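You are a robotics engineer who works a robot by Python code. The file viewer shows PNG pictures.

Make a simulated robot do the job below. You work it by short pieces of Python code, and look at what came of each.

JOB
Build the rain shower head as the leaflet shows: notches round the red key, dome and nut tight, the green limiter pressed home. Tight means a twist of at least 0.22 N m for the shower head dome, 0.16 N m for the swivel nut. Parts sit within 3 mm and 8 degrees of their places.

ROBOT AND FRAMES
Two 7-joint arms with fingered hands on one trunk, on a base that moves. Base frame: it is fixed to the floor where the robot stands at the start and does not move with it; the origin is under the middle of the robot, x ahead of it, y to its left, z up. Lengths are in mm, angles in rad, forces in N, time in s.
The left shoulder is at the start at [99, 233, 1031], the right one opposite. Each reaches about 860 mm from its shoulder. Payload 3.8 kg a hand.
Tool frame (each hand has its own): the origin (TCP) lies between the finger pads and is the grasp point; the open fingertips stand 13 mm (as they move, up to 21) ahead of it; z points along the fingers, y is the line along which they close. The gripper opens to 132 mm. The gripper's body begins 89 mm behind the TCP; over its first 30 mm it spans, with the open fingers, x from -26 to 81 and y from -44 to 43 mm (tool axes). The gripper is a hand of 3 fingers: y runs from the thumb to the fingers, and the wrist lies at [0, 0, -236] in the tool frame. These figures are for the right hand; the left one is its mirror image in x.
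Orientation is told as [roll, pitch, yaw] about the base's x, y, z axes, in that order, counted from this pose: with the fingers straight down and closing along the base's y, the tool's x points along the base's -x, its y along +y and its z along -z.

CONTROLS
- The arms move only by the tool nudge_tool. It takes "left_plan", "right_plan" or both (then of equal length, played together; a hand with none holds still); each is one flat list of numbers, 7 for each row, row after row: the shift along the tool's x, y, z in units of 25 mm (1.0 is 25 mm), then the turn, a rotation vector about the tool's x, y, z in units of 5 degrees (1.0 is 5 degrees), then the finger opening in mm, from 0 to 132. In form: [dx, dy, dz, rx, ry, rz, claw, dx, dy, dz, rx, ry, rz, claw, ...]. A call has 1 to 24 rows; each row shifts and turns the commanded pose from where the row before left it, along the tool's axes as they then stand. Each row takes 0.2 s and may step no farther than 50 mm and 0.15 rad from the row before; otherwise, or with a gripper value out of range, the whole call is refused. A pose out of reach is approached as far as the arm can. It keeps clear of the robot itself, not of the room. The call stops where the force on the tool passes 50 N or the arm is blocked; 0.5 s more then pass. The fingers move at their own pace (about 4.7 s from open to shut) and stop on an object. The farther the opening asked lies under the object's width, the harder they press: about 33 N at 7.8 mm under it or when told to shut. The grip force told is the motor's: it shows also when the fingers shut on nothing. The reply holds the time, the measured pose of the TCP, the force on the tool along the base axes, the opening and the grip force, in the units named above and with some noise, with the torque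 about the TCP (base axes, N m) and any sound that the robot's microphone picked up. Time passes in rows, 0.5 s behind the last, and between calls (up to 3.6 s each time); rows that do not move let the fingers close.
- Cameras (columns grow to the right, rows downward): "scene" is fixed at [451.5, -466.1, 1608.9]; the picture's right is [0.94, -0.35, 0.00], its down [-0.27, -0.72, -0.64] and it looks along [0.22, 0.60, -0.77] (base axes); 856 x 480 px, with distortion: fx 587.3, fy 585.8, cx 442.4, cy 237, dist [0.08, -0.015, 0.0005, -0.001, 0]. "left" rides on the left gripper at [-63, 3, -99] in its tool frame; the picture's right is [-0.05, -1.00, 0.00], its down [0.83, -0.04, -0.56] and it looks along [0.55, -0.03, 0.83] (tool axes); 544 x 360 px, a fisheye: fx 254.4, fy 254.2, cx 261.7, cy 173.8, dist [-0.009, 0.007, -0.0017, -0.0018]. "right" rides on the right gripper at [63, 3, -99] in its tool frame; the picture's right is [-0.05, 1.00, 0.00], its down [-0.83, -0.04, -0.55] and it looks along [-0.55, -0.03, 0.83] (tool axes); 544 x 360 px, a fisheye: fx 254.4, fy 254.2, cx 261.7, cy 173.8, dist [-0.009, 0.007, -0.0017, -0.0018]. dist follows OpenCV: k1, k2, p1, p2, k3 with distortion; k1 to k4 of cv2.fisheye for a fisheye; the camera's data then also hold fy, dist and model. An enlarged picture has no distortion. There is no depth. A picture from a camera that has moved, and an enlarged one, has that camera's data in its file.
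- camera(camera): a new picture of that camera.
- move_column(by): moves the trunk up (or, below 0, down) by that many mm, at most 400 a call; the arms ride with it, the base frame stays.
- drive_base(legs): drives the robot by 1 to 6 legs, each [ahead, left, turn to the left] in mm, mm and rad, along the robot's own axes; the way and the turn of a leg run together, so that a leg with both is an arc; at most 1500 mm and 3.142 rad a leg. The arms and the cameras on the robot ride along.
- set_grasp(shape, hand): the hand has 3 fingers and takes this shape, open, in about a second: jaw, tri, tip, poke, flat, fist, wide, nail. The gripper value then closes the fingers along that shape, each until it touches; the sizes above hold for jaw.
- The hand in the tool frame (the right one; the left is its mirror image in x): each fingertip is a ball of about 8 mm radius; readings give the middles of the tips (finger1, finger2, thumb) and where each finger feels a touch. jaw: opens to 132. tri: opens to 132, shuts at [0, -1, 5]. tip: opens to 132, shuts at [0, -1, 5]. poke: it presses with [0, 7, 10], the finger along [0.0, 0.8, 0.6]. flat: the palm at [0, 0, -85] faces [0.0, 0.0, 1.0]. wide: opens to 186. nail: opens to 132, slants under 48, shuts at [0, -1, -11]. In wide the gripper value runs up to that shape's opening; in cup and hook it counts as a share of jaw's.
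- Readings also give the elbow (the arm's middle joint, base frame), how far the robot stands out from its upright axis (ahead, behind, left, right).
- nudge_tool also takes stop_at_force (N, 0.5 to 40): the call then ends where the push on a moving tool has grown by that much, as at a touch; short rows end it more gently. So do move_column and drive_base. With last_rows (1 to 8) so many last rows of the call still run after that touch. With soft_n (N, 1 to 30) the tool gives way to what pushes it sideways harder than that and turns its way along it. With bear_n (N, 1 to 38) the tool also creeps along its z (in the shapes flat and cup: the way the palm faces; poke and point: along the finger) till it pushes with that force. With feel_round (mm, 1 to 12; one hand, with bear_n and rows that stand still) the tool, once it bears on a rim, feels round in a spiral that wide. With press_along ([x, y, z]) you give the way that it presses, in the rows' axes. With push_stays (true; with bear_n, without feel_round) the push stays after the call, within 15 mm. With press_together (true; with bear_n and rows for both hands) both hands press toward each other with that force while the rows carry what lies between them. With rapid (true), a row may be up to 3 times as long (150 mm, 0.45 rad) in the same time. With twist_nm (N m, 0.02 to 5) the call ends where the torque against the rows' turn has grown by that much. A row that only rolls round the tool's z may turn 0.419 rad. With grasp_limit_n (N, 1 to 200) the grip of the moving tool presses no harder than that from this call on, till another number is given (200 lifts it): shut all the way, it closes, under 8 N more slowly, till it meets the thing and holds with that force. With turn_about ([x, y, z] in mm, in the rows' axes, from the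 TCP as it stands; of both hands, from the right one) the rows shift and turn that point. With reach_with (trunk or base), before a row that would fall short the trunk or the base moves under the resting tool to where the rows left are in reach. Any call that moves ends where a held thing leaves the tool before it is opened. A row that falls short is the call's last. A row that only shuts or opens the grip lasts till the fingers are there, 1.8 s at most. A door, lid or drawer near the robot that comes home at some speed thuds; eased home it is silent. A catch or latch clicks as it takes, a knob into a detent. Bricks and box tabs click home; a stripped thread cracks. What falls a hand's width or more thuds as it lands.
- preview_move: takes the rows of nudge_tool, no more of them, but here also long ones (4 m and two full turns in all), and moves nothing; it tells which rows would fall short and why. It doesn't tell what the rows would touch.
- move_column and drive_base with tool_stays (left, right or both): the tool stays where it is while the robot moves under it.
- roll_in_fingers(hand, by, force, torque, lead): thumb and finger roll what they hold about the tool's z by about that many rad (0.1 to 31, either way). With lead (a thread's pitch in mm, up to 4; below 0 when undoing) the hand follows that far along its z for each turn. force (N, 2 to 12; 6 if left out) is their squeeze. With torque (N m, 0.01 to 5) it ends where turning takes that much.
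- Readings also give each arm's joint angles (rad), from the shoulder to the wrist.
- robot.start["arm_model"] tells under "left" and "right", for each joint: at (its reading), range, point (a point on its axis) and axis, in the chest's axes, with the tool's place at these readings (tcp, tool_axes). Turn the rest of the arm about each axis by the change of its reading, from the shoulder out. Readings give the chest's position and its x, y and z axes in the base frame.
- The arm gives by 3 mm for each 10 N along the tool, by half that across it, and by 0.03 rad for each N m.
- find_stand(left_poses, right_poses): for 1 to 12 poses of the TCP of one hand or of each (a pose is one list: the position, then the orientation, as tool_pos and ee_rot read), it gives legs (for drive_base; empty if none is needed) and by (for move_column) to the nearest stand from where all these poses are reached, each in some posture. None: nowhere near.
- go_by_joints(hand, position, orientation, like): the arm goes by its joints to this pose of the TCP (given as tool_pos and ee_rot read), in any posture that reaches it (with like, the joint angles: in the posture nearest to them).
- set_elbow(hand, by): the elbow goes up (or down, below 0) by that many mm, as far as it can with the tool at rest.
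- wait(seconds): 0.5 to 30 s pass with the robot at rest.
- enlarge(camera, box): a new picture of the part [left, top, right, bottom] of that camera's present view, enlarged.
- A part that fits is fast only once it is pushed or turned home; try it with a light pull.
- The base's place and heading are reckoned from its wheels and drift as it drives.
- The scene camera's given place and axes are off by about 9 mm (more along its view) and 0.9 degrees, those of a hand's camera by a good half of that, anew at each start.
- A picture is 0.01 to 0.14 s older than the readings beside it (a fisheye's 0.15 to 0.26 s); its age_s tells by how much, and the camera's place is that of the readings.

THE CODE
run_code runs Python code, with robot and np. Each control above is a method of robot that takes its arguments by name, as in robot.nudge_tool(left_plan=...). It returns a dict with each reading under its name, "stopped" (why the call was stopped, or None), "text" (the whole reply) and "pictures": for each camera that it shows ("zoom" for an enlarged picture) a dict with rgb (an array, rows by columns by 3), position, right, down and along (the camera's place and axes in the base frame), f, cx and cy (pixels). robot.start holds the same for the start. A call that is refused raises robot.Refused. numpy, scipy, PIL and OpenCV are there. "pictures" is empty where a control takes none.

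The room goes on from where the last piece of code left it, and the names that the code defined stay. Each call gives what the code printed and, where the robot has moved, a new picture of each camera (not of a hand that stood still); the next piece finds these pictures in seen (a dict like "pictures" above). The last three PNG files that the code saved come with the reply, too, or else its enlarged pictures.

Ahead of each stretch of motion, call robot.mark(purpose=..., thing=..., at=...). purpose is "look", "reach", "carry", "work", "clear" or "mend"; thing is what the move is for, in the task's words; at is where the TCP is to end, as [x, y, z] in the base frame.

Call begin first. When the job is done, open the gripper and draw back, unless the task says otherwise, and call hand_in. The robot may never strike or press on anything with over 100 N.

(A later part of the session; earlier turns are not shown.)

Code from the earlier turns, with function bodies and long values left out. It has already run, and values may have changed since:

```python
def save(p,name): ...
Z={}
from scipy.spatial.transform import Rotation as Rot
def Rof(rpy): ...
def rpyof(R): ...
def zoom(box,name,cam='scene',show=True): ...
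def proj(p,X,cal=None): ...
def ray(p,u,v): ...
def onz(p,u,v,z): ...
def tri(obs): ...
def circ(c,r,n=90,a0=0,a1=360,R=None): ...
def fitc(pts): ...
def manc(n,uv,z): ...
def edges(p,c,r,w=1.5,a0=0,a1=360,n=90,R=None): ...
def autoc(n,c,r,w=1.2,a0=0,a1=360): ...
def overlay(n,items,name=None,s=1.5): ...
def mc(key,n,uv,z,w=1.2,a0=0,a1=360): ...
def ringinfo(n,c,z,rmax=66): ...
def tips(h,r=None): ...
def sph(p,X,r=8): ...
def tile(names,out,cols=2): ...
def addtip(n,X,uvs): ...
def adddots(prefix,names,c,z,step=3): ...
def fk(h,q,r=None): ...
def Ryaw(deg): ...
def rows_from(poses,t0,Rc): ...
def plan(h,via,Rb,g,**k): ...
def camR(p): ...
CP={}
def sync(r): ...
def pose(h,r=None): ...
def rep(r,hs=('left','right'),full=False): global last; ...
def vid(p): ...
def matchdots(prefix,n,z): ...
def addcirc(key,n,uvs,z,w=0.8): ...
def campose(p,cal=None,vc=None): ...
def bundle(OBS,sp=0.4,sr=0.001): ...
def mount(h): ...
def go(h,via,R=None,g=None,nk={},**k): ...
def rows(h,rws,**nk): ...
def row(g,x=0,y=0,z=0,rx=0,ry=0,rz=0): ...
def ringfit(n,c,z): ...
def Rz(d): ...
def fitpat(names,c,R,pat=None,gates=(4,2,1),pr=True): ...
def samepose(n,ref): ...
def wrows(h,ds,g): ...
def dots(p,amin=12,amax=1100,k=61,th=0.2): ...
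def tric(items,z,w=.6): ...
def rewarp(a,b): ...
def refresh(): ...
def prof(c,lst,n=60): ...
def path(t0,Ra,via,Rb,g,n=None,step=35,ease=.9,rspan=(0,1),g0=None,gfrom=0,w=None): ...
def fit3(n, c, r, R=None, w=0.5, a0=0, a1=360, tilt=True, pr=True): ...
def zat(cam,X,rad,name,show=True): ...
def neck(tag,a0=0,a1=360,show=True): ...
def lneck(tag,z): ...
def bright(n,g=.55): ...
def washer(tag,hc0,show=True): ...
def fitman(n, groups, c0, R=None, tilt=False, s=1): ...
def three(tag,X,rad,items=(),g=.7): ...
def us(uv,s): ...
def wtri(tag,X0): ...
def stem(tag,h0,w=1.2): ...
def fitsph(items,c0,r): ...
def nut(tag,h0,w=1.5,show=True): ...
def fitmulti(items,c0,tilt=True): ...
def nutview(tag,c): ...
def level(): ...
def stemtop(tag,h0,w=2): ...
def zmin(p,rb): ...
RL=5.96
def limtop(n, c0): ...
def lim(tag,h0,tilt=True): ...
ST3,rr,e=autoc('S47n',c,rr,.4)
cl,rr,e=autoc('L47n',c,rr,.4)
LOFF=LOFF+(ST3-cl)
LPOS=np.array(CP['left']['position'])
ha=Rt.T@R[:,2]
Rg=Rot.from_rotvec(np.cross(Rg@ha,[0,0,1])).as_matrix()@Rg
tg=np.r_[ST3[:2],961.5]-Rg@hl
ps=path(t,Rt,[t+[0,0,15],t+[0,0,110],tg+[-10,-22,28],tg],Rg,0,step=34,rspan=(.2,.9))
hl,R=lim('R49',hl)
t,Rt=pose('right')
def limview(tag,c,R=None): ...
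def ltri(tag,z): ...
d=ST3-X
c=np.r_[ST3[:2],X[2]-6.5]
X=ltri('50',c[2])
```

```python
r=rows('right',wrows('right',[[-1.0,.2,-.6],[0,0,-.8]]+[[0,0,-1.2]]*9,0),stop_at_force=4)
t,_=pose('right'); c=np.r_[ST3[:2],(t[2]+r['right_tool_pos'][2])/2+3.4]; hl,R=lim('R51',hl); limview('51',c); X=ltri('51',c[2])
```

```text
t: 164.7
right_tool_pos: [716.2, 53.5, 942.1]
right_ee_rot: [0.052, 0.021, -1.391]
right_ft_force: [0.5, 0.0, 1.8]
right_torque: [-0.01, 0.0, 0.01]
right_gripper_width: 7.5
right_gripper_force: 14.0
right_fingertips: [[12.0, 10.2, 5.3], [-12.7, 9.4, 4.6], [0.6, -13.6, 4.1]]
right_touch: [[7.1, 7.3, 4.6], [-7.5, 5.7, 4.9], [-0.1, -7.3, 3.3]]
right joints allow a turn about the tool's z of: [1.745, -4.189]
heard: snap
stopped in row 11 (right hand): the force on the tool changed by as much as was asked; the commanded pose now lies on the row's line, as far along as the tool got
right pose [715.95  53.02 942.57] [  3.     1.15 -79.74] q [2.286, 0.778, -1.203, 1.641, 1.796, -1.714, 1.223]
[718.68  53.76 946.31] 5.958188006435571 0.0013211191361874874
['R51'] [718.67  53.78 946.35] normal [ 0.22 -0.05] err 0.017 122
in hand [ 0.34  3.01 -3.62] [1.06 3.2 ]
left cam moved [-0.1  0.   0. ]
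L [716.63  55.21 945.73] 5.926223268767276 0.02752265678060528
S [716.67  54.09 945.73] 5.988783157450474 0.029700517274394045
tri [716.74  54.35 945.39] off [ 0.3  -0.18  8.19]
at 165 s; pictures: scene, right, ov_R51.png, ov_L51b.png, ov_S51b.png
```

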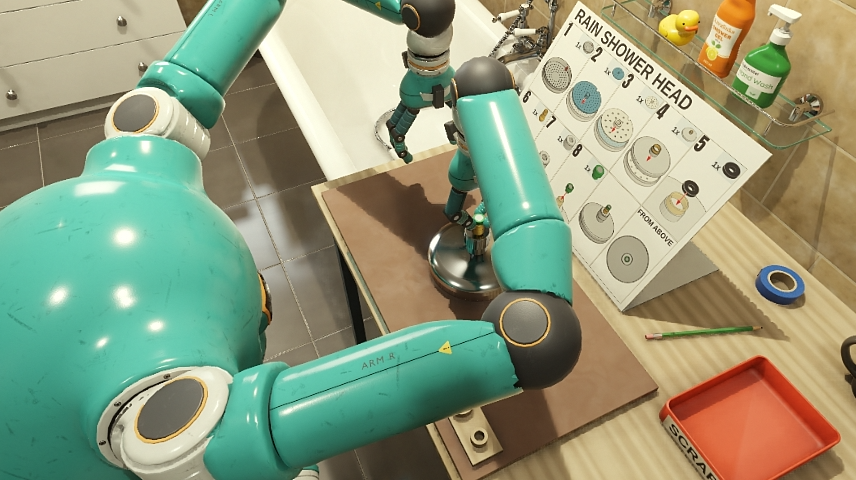

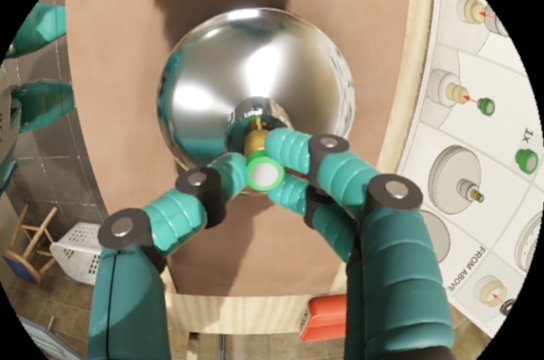

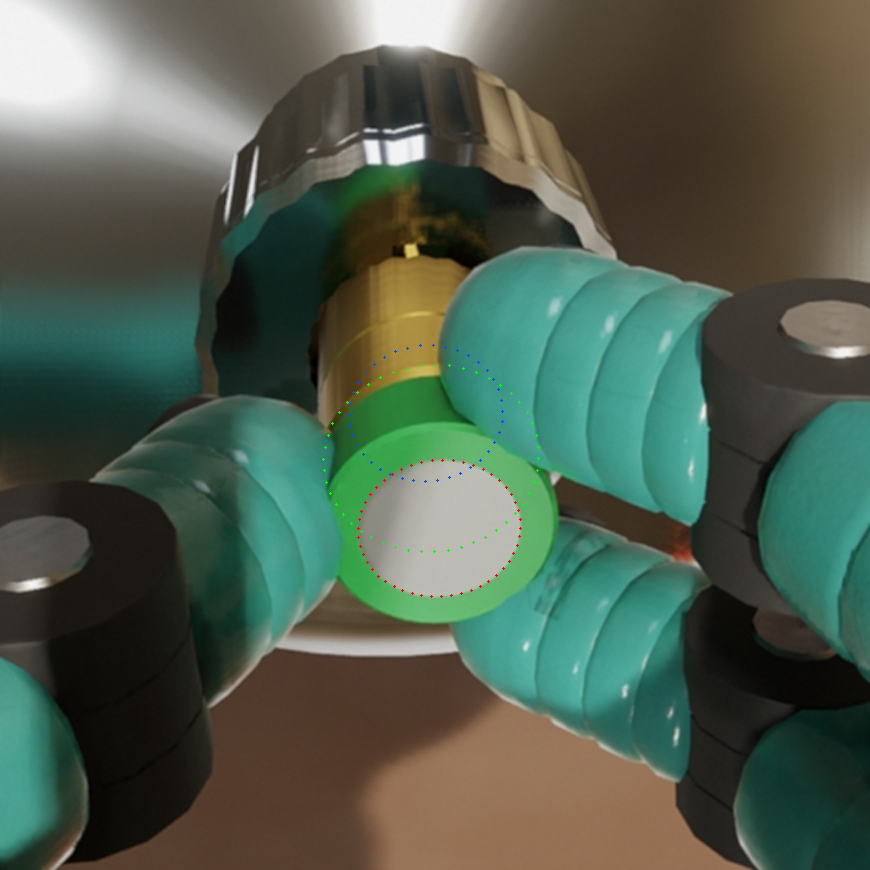

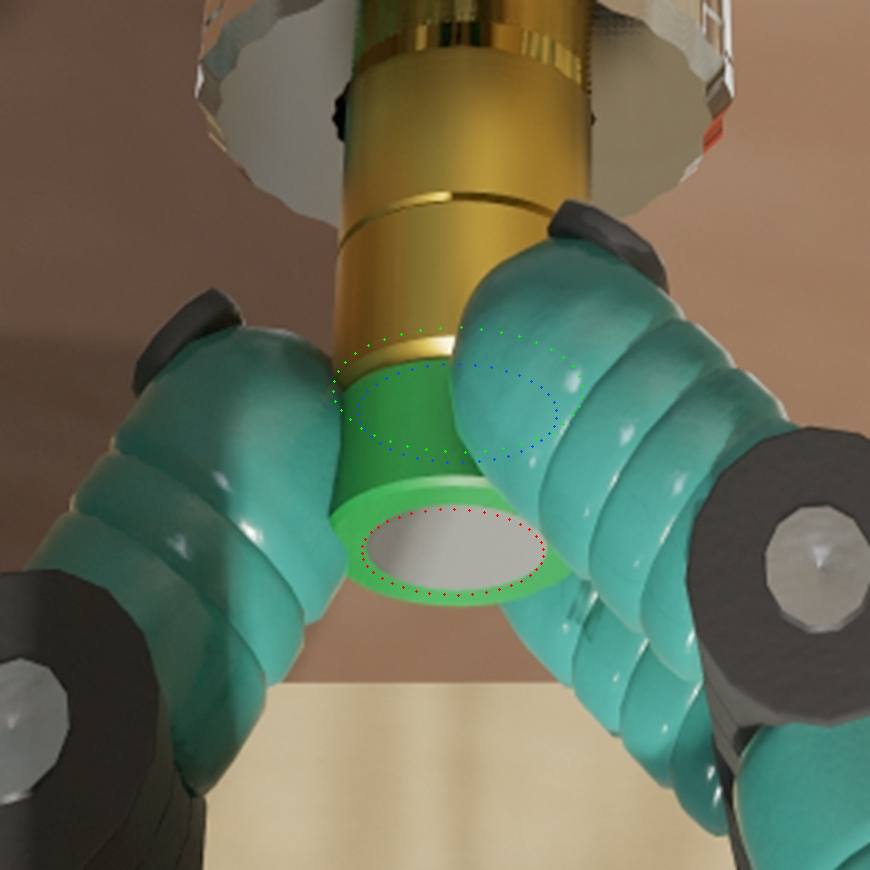

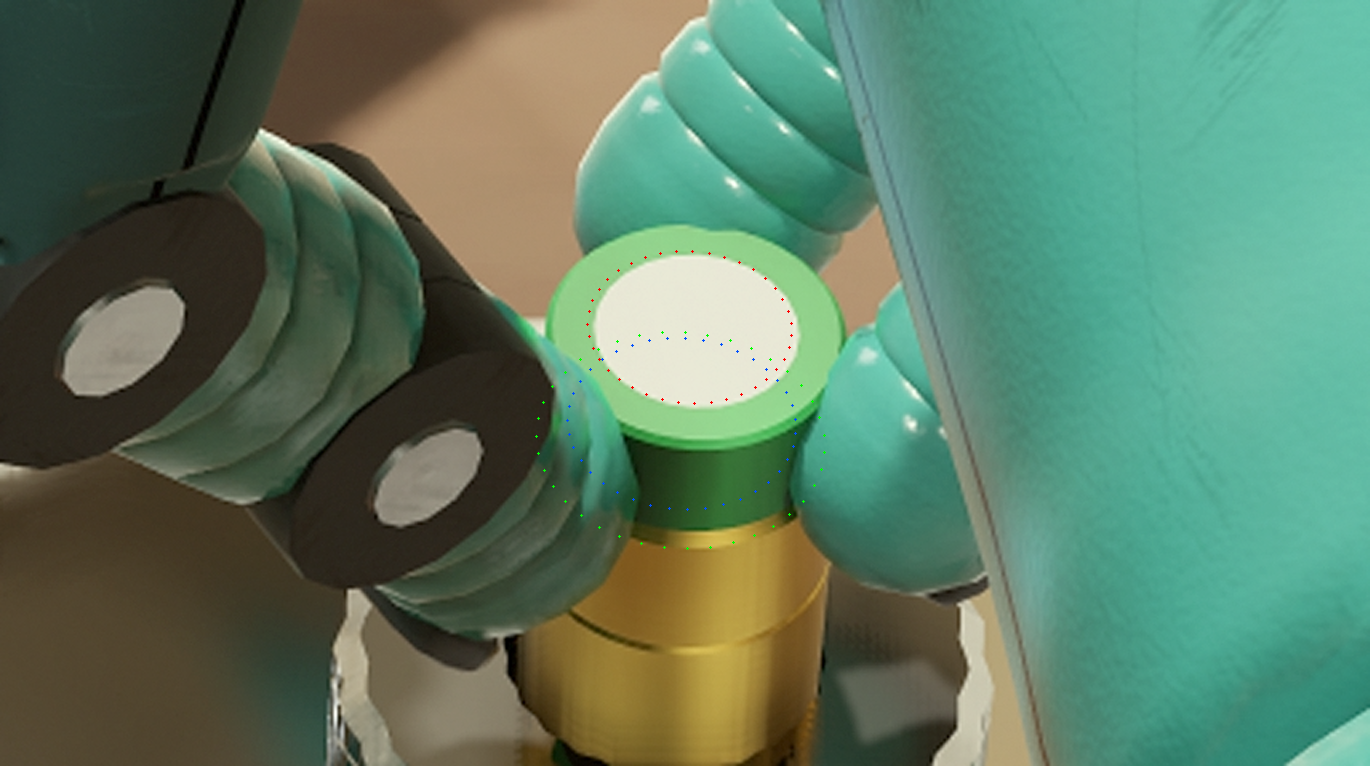

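```python
robot.mark(purpose='work',thing='green limiter',at=[714,53.5,942])
r=rows('right',[row(0)]*4,bear_n=9)
limview('52',X); X1=ltri('52',X[2])
f=r['right_ft_force'][2]
r=rows('right',wrows('right',[[0,0,f*.3],[0,0,.7],[0,0,0],[0,0,0],[0,0,0]],0))
limview('53',X); X2=ltri('53',X[2])
```

```text
t: 165.8
right_tool_pos: [715.3, 54.5, 940.9]
right_ee_rot: [0.052, 0.023, -1.388]
right_ft_force: [-1.4, -0.2, 9.3]
right_mean force: [-1.5, -0.48, 6.6]
right_torque: [-0.01, -0.03, 0.01]
right_gripper_width: 7.6
right_gripper_force: 14.0
right_fingertips: [[12.0, 10.2, 5.3], [-12.7, 9.4, 4.6], [0.6, -13.6, 4.1]]
right_touch: [[7.2, 7.0, 5.0], [-7.4, 5.3, 5.0], [0.9, -7.0, 3.5]]
right joints allow a turn about the tool's z of: [1.745, -4.189]
right pose [715.76  52.29 940.37] [  3.19   1.26 -79.62] q [2.283, 0.778, -1.201, 1.642, 1.791, -1.712, 1.222]
left cam moved [-1.9  0.9 -0.5]
L [715.52  57.27 945.39] 5.905263141507238 0.02748484765258352
S [717.04  54.37 945.39] 5.985552710802458 0.003225277002664839
tri [716.44  54.83 944.64] off [0.   0.3  7.44]
t: 166.8
right_tool_pos: [714.2, 53.8, 942.4]
right_ee_rot: [0.052, 0.021, -1.39]
right_ft_force: [-0.6, -1.2, 4.2]
right_mean force: [-0.45, -0.86, 4.14]
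right_torque: [0.01, 0.0, -0.01]
right_gripper_width: 7.6
right_gripper_force: 14.2
right_fingertips: [[12.0, 10.2, 5.3], [-12.7, 9.4, 4.6], [0.6, -13.6, 4.1]]
right_touch: [[7.0, 6.5, 5.1], [-6.6, 5.8, 5.3], [-0.5, -6.8, 3.8]]
right joints allow a turn about the tool's z of: [1.745, -4.189]
right pose [714.79  52.77 941.22] [  3.06   1.04 -79.63] q [2.285, 0.775, -1.201, 1.639, 1.792, -1.716, 1.223]
left cam moved [-1.6  0.8 -0.5]
L [715.41  57.69 945.39] 5.946651473289536 0.03459156796497975
S [716.94  54.89 945.39] 5.977735392330364 0.027559852222252434
tri [716.32  55.33 944.67] off [-0.11  0.79  7.47]
at 167 s; pictures: scene, ov_S52b.png, ov_L53b.png, ov_S53b.png
```

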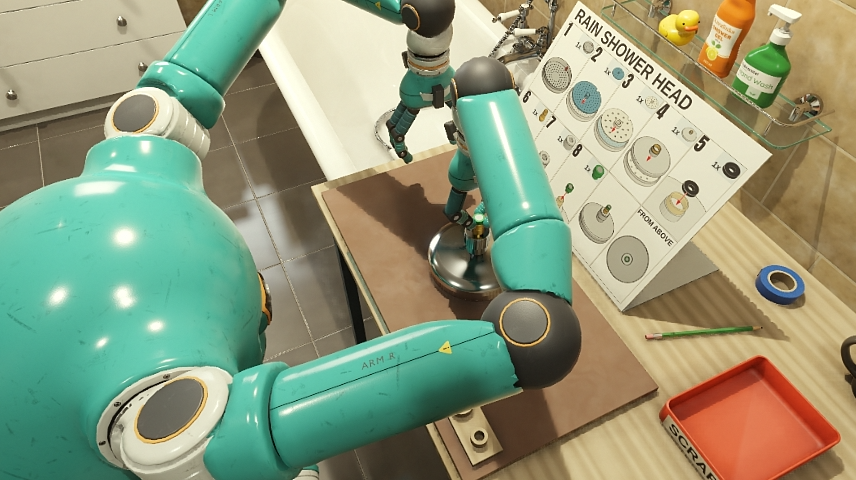

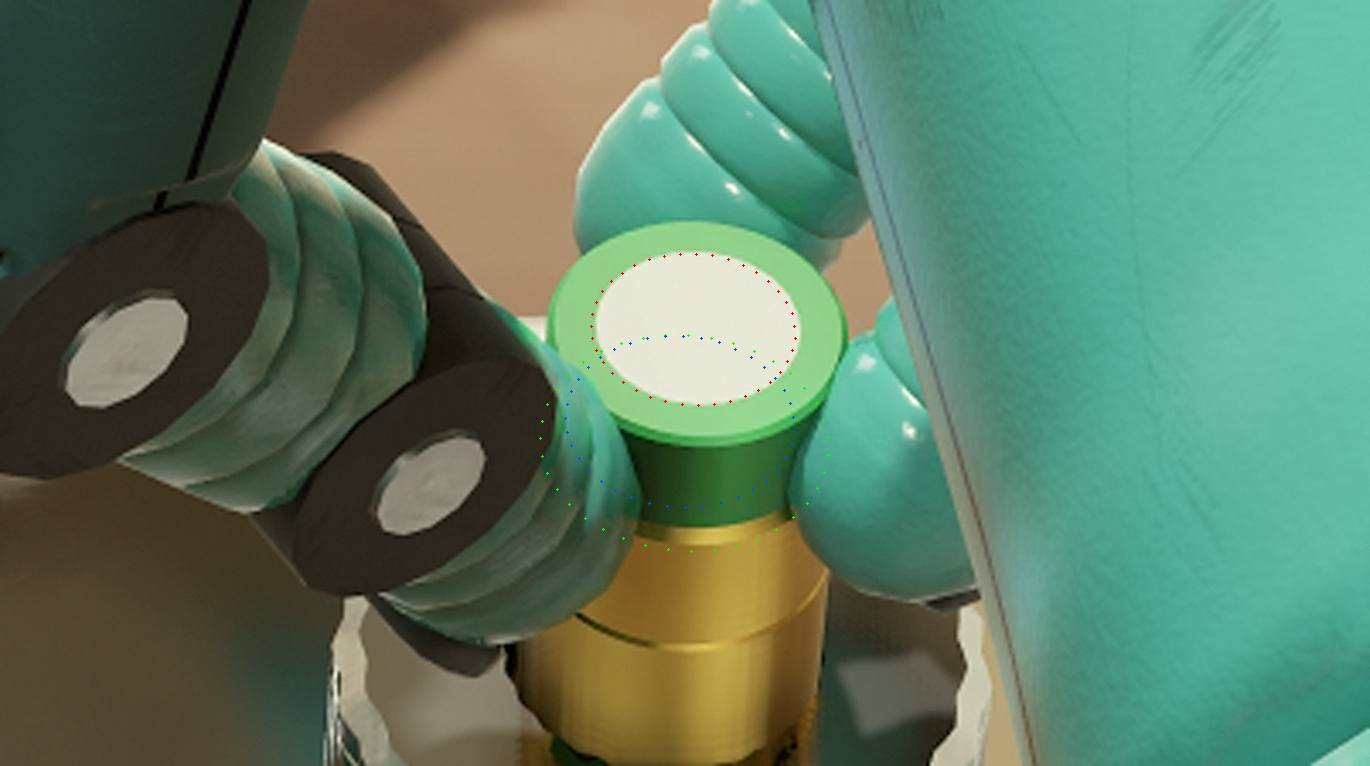

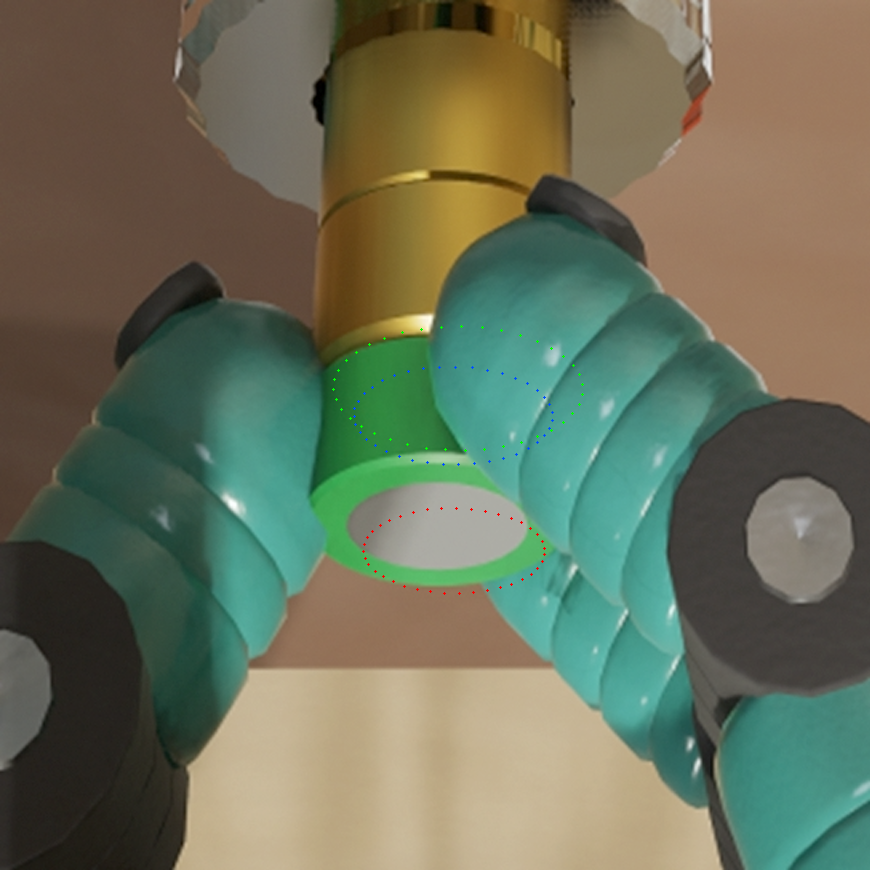

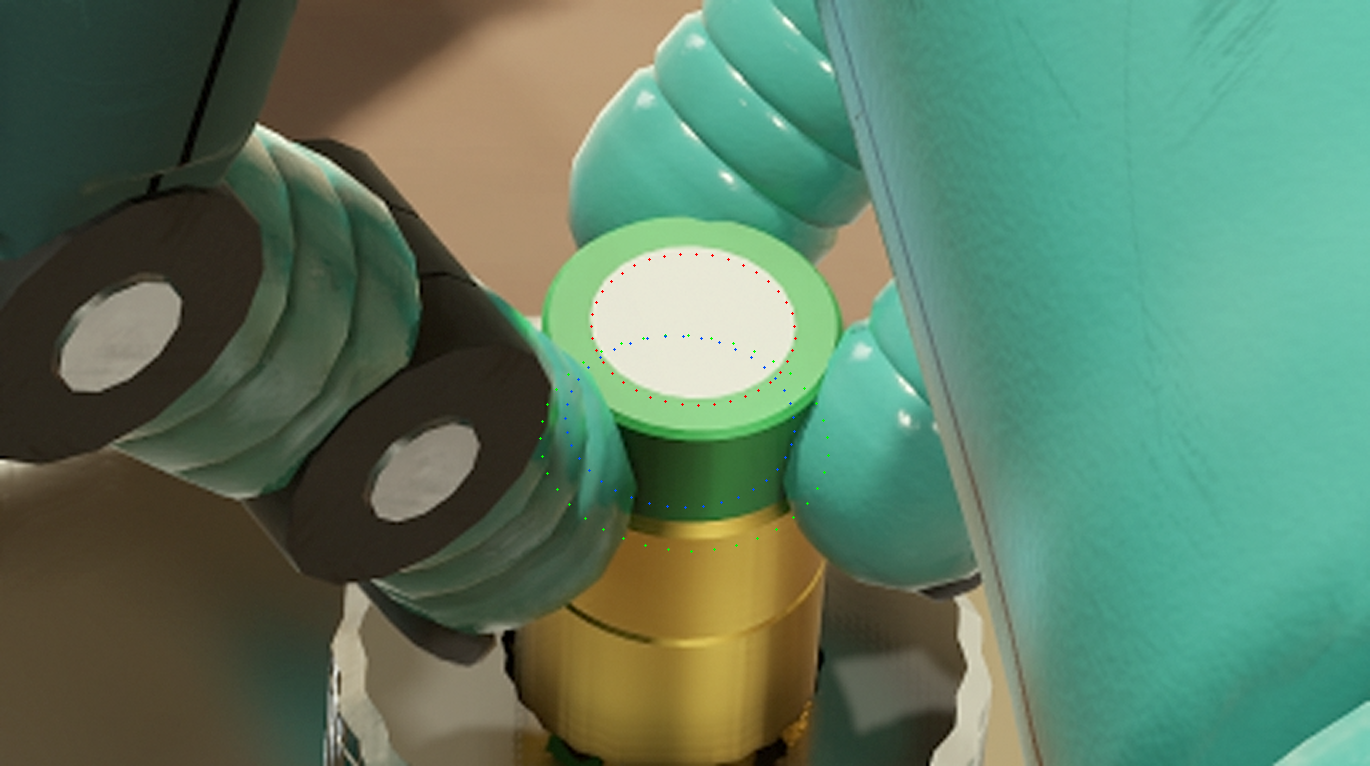

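```python
r=rows('right',wrows('right',[[-.3,-.3,2],[0,0,1.8],[0,0,0],[0,0,0],[0,0,0]],0))
limview('54',X); X2=ltri('54',X[2])
```

```text
t: 167.9
right_tool_pos: [716.6, 52.3, 943.7]
right_ee_rot: [0.053, 0.021, -1.389]
right_ft_force: [0.3, -0.2, -2.5]
right_mean force: [-0.6, -0.11, -2.36]
right_torque: [0.03, 0.03, 0.0]
right_gripper_width: 7.7
right_gripper_force: 14.3
right_fingertips: [[12.0, 10.2, 5.3], [-12.7, 9.4, 4.6], [0.6, -13.6, 4.1]]
right_touch: [[6.8, 6.4, 4.6], [-7.3, 6.1, 5.2], [-0.4, -7.2, 4.0]]
right joints allow a turn about the tool's z of: [1.745, -4.189]
right pose [716.19  53.21 943.86] [  2.91   1.09 -79.66] q [2.286, 0.777, -1.199, 1.635, 1.796, -1.719, 1.222]
left cam moved [0.1 0.8 0.2]
L [716.99  54.07 945.39] 5.911796243678727 0.0904857897073561
S [717.9   55.22 945.39] 5.958158371496381 0.05501951216415968
tri [717.31  54.8  945.84] off [0.88 0.27 8.64]
at 168 s; pictures: scene, ov_L54b.png, ov_S54b.png
```

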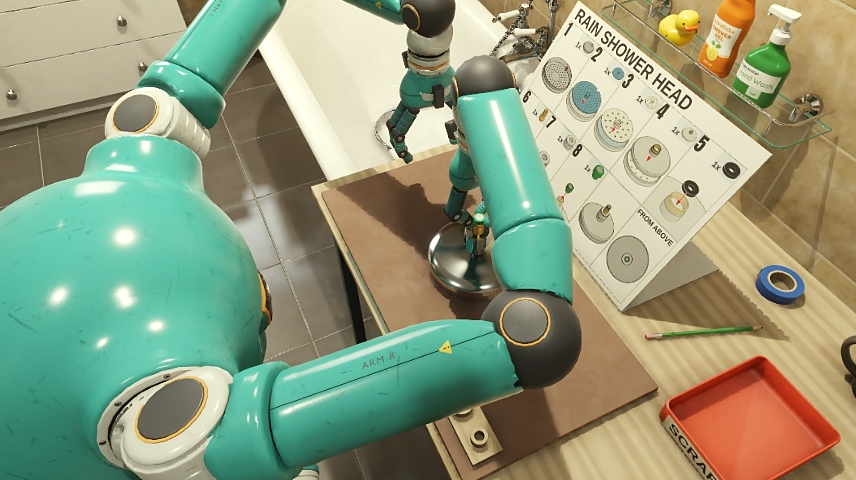

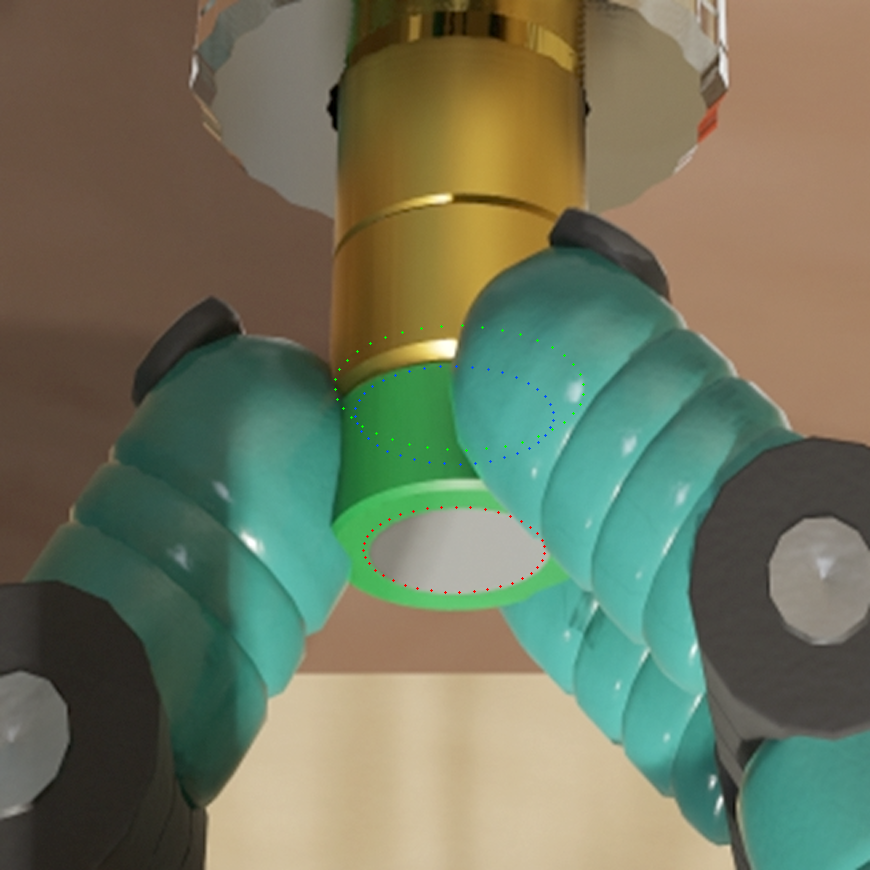

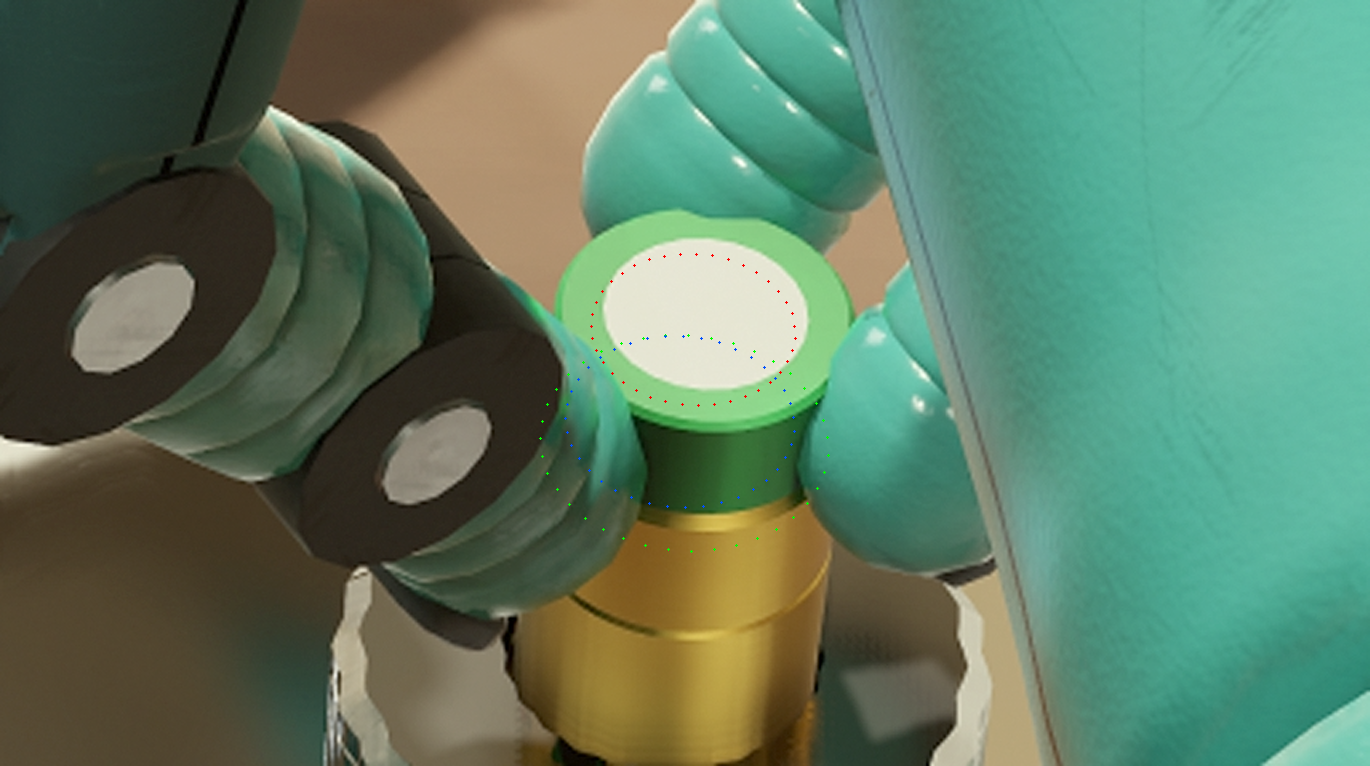

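```python
robot.mark(purpose='clear',thing='green limiter',at=[690,-170,1000])
r=rows('right',wrows('right',[[-.6,0,-1.6]],0)+[row(30)])
t,Rt=pose('right')
ps=path(t,Rt,[t+[1,0,25],t+[1,0,60],[690,-170,1000]],Ryaw(-80),70,step=36); ps.append(ps[-1])
r=rep(robot.nudge_tool(right_plan=rows_from(ps,t,Rt)),('right',))
zat('scene',[716.4,54.4,885],115,'S55'); zat('left',[716.4,54.4,890],105,'L55')
zat('scene',[716.4,54.4,930],36,'S56'); zat('left',[716.4,54.4,930],36,'L56'); ltri('56',945.3)
tile(['S56','L56'],'t1')
```

```text
t: 169.2
right_tool_pos: [715.6, 53.3, 942.4]
right_ee_rot: [0.052, 0.021, -1.391]
right_ft_force: [0.4, 1.3, 0.2]
right_torque: [0.01, -0.04, 0.0]
right_gripper_width: 29.3
right_gripper_force: 0.0
right_fingertips: [[12.0, 23.1, 5.6], [-12.2, 22.4, 5.3], [-0.3, -24.0, 3.6]]
right joints allow a turn about the tool's z of: [1.745, -4.189]
right pose [715.47  53.08 943.35] [  2.97   1.19 -79.74] q [2.285, 0.777, -1.199, 1.639, 1.794, -1.717, 1.222]
t: 172.0
right_tool_pos: [690.2, -168.7, 1001.4]
right_ee_rot: [0.001, -0.006, -1.397]
right_ft_force: [-0.5, -0.2, 0.3]
right_torque: [0.0, 0.03, -0.02]
right_gripper_width: 69.9
right_gripper_force: 0.0
right_fingertips: [[11.4, 43.0, 6.1], [-11.8, 42.4, 5.6], [0.5, -43.3, 4.0]]
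right joints allow a turn about the tool's z of: [2.094, -3.84]
right pose [ 690.85 -169.85 1000.13] [  0.06  -0.33 -80.08] q [2.265, 1.375, -1.133, 1.85, 1.979, -1.885, 0.902]
L [716.16  56.03 945.3 ] 5.951559894999674 0.029662385253555357
S [716.78  54.84 945.3 ] 5.988642732710843 0.0016533456728078377
tri [716.53  55.03 944.99] off [0.1  0.5  7.79]
at 172 s; pictures: scene, right, S55.png, L55.png, t1.png
```

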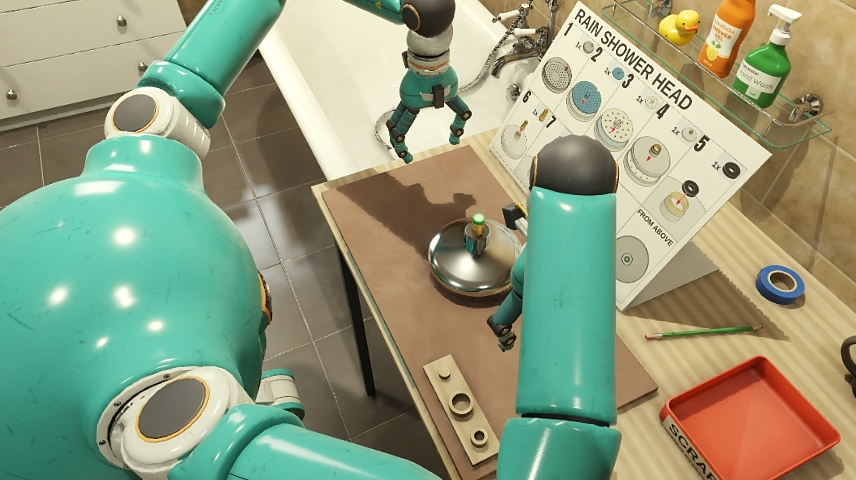

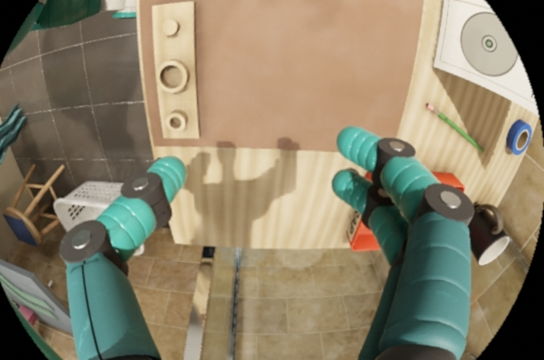

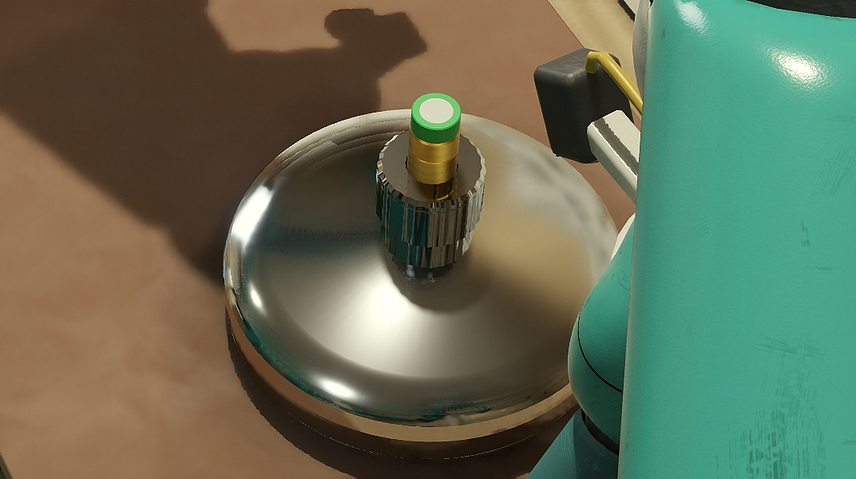

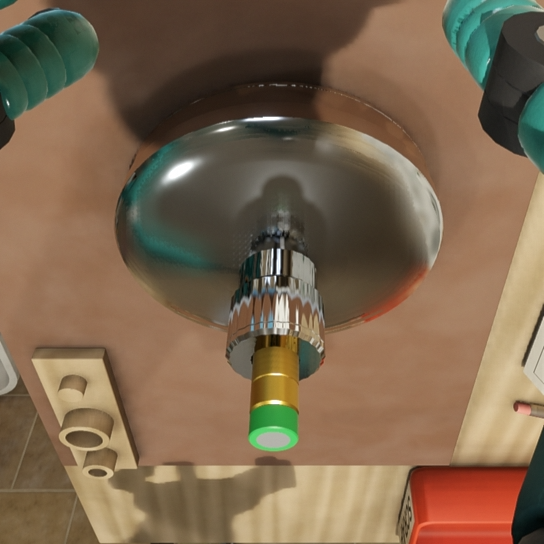

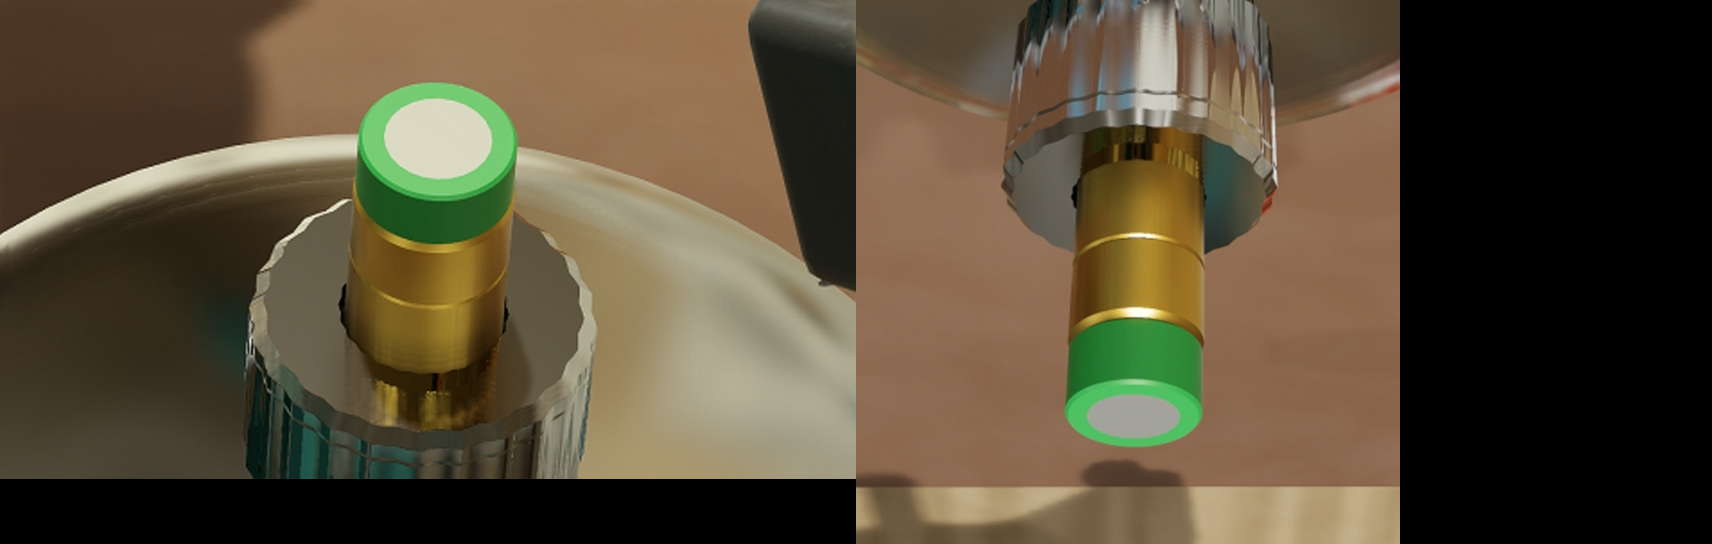

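Request:
hand_in()

```text
Handed in.
```

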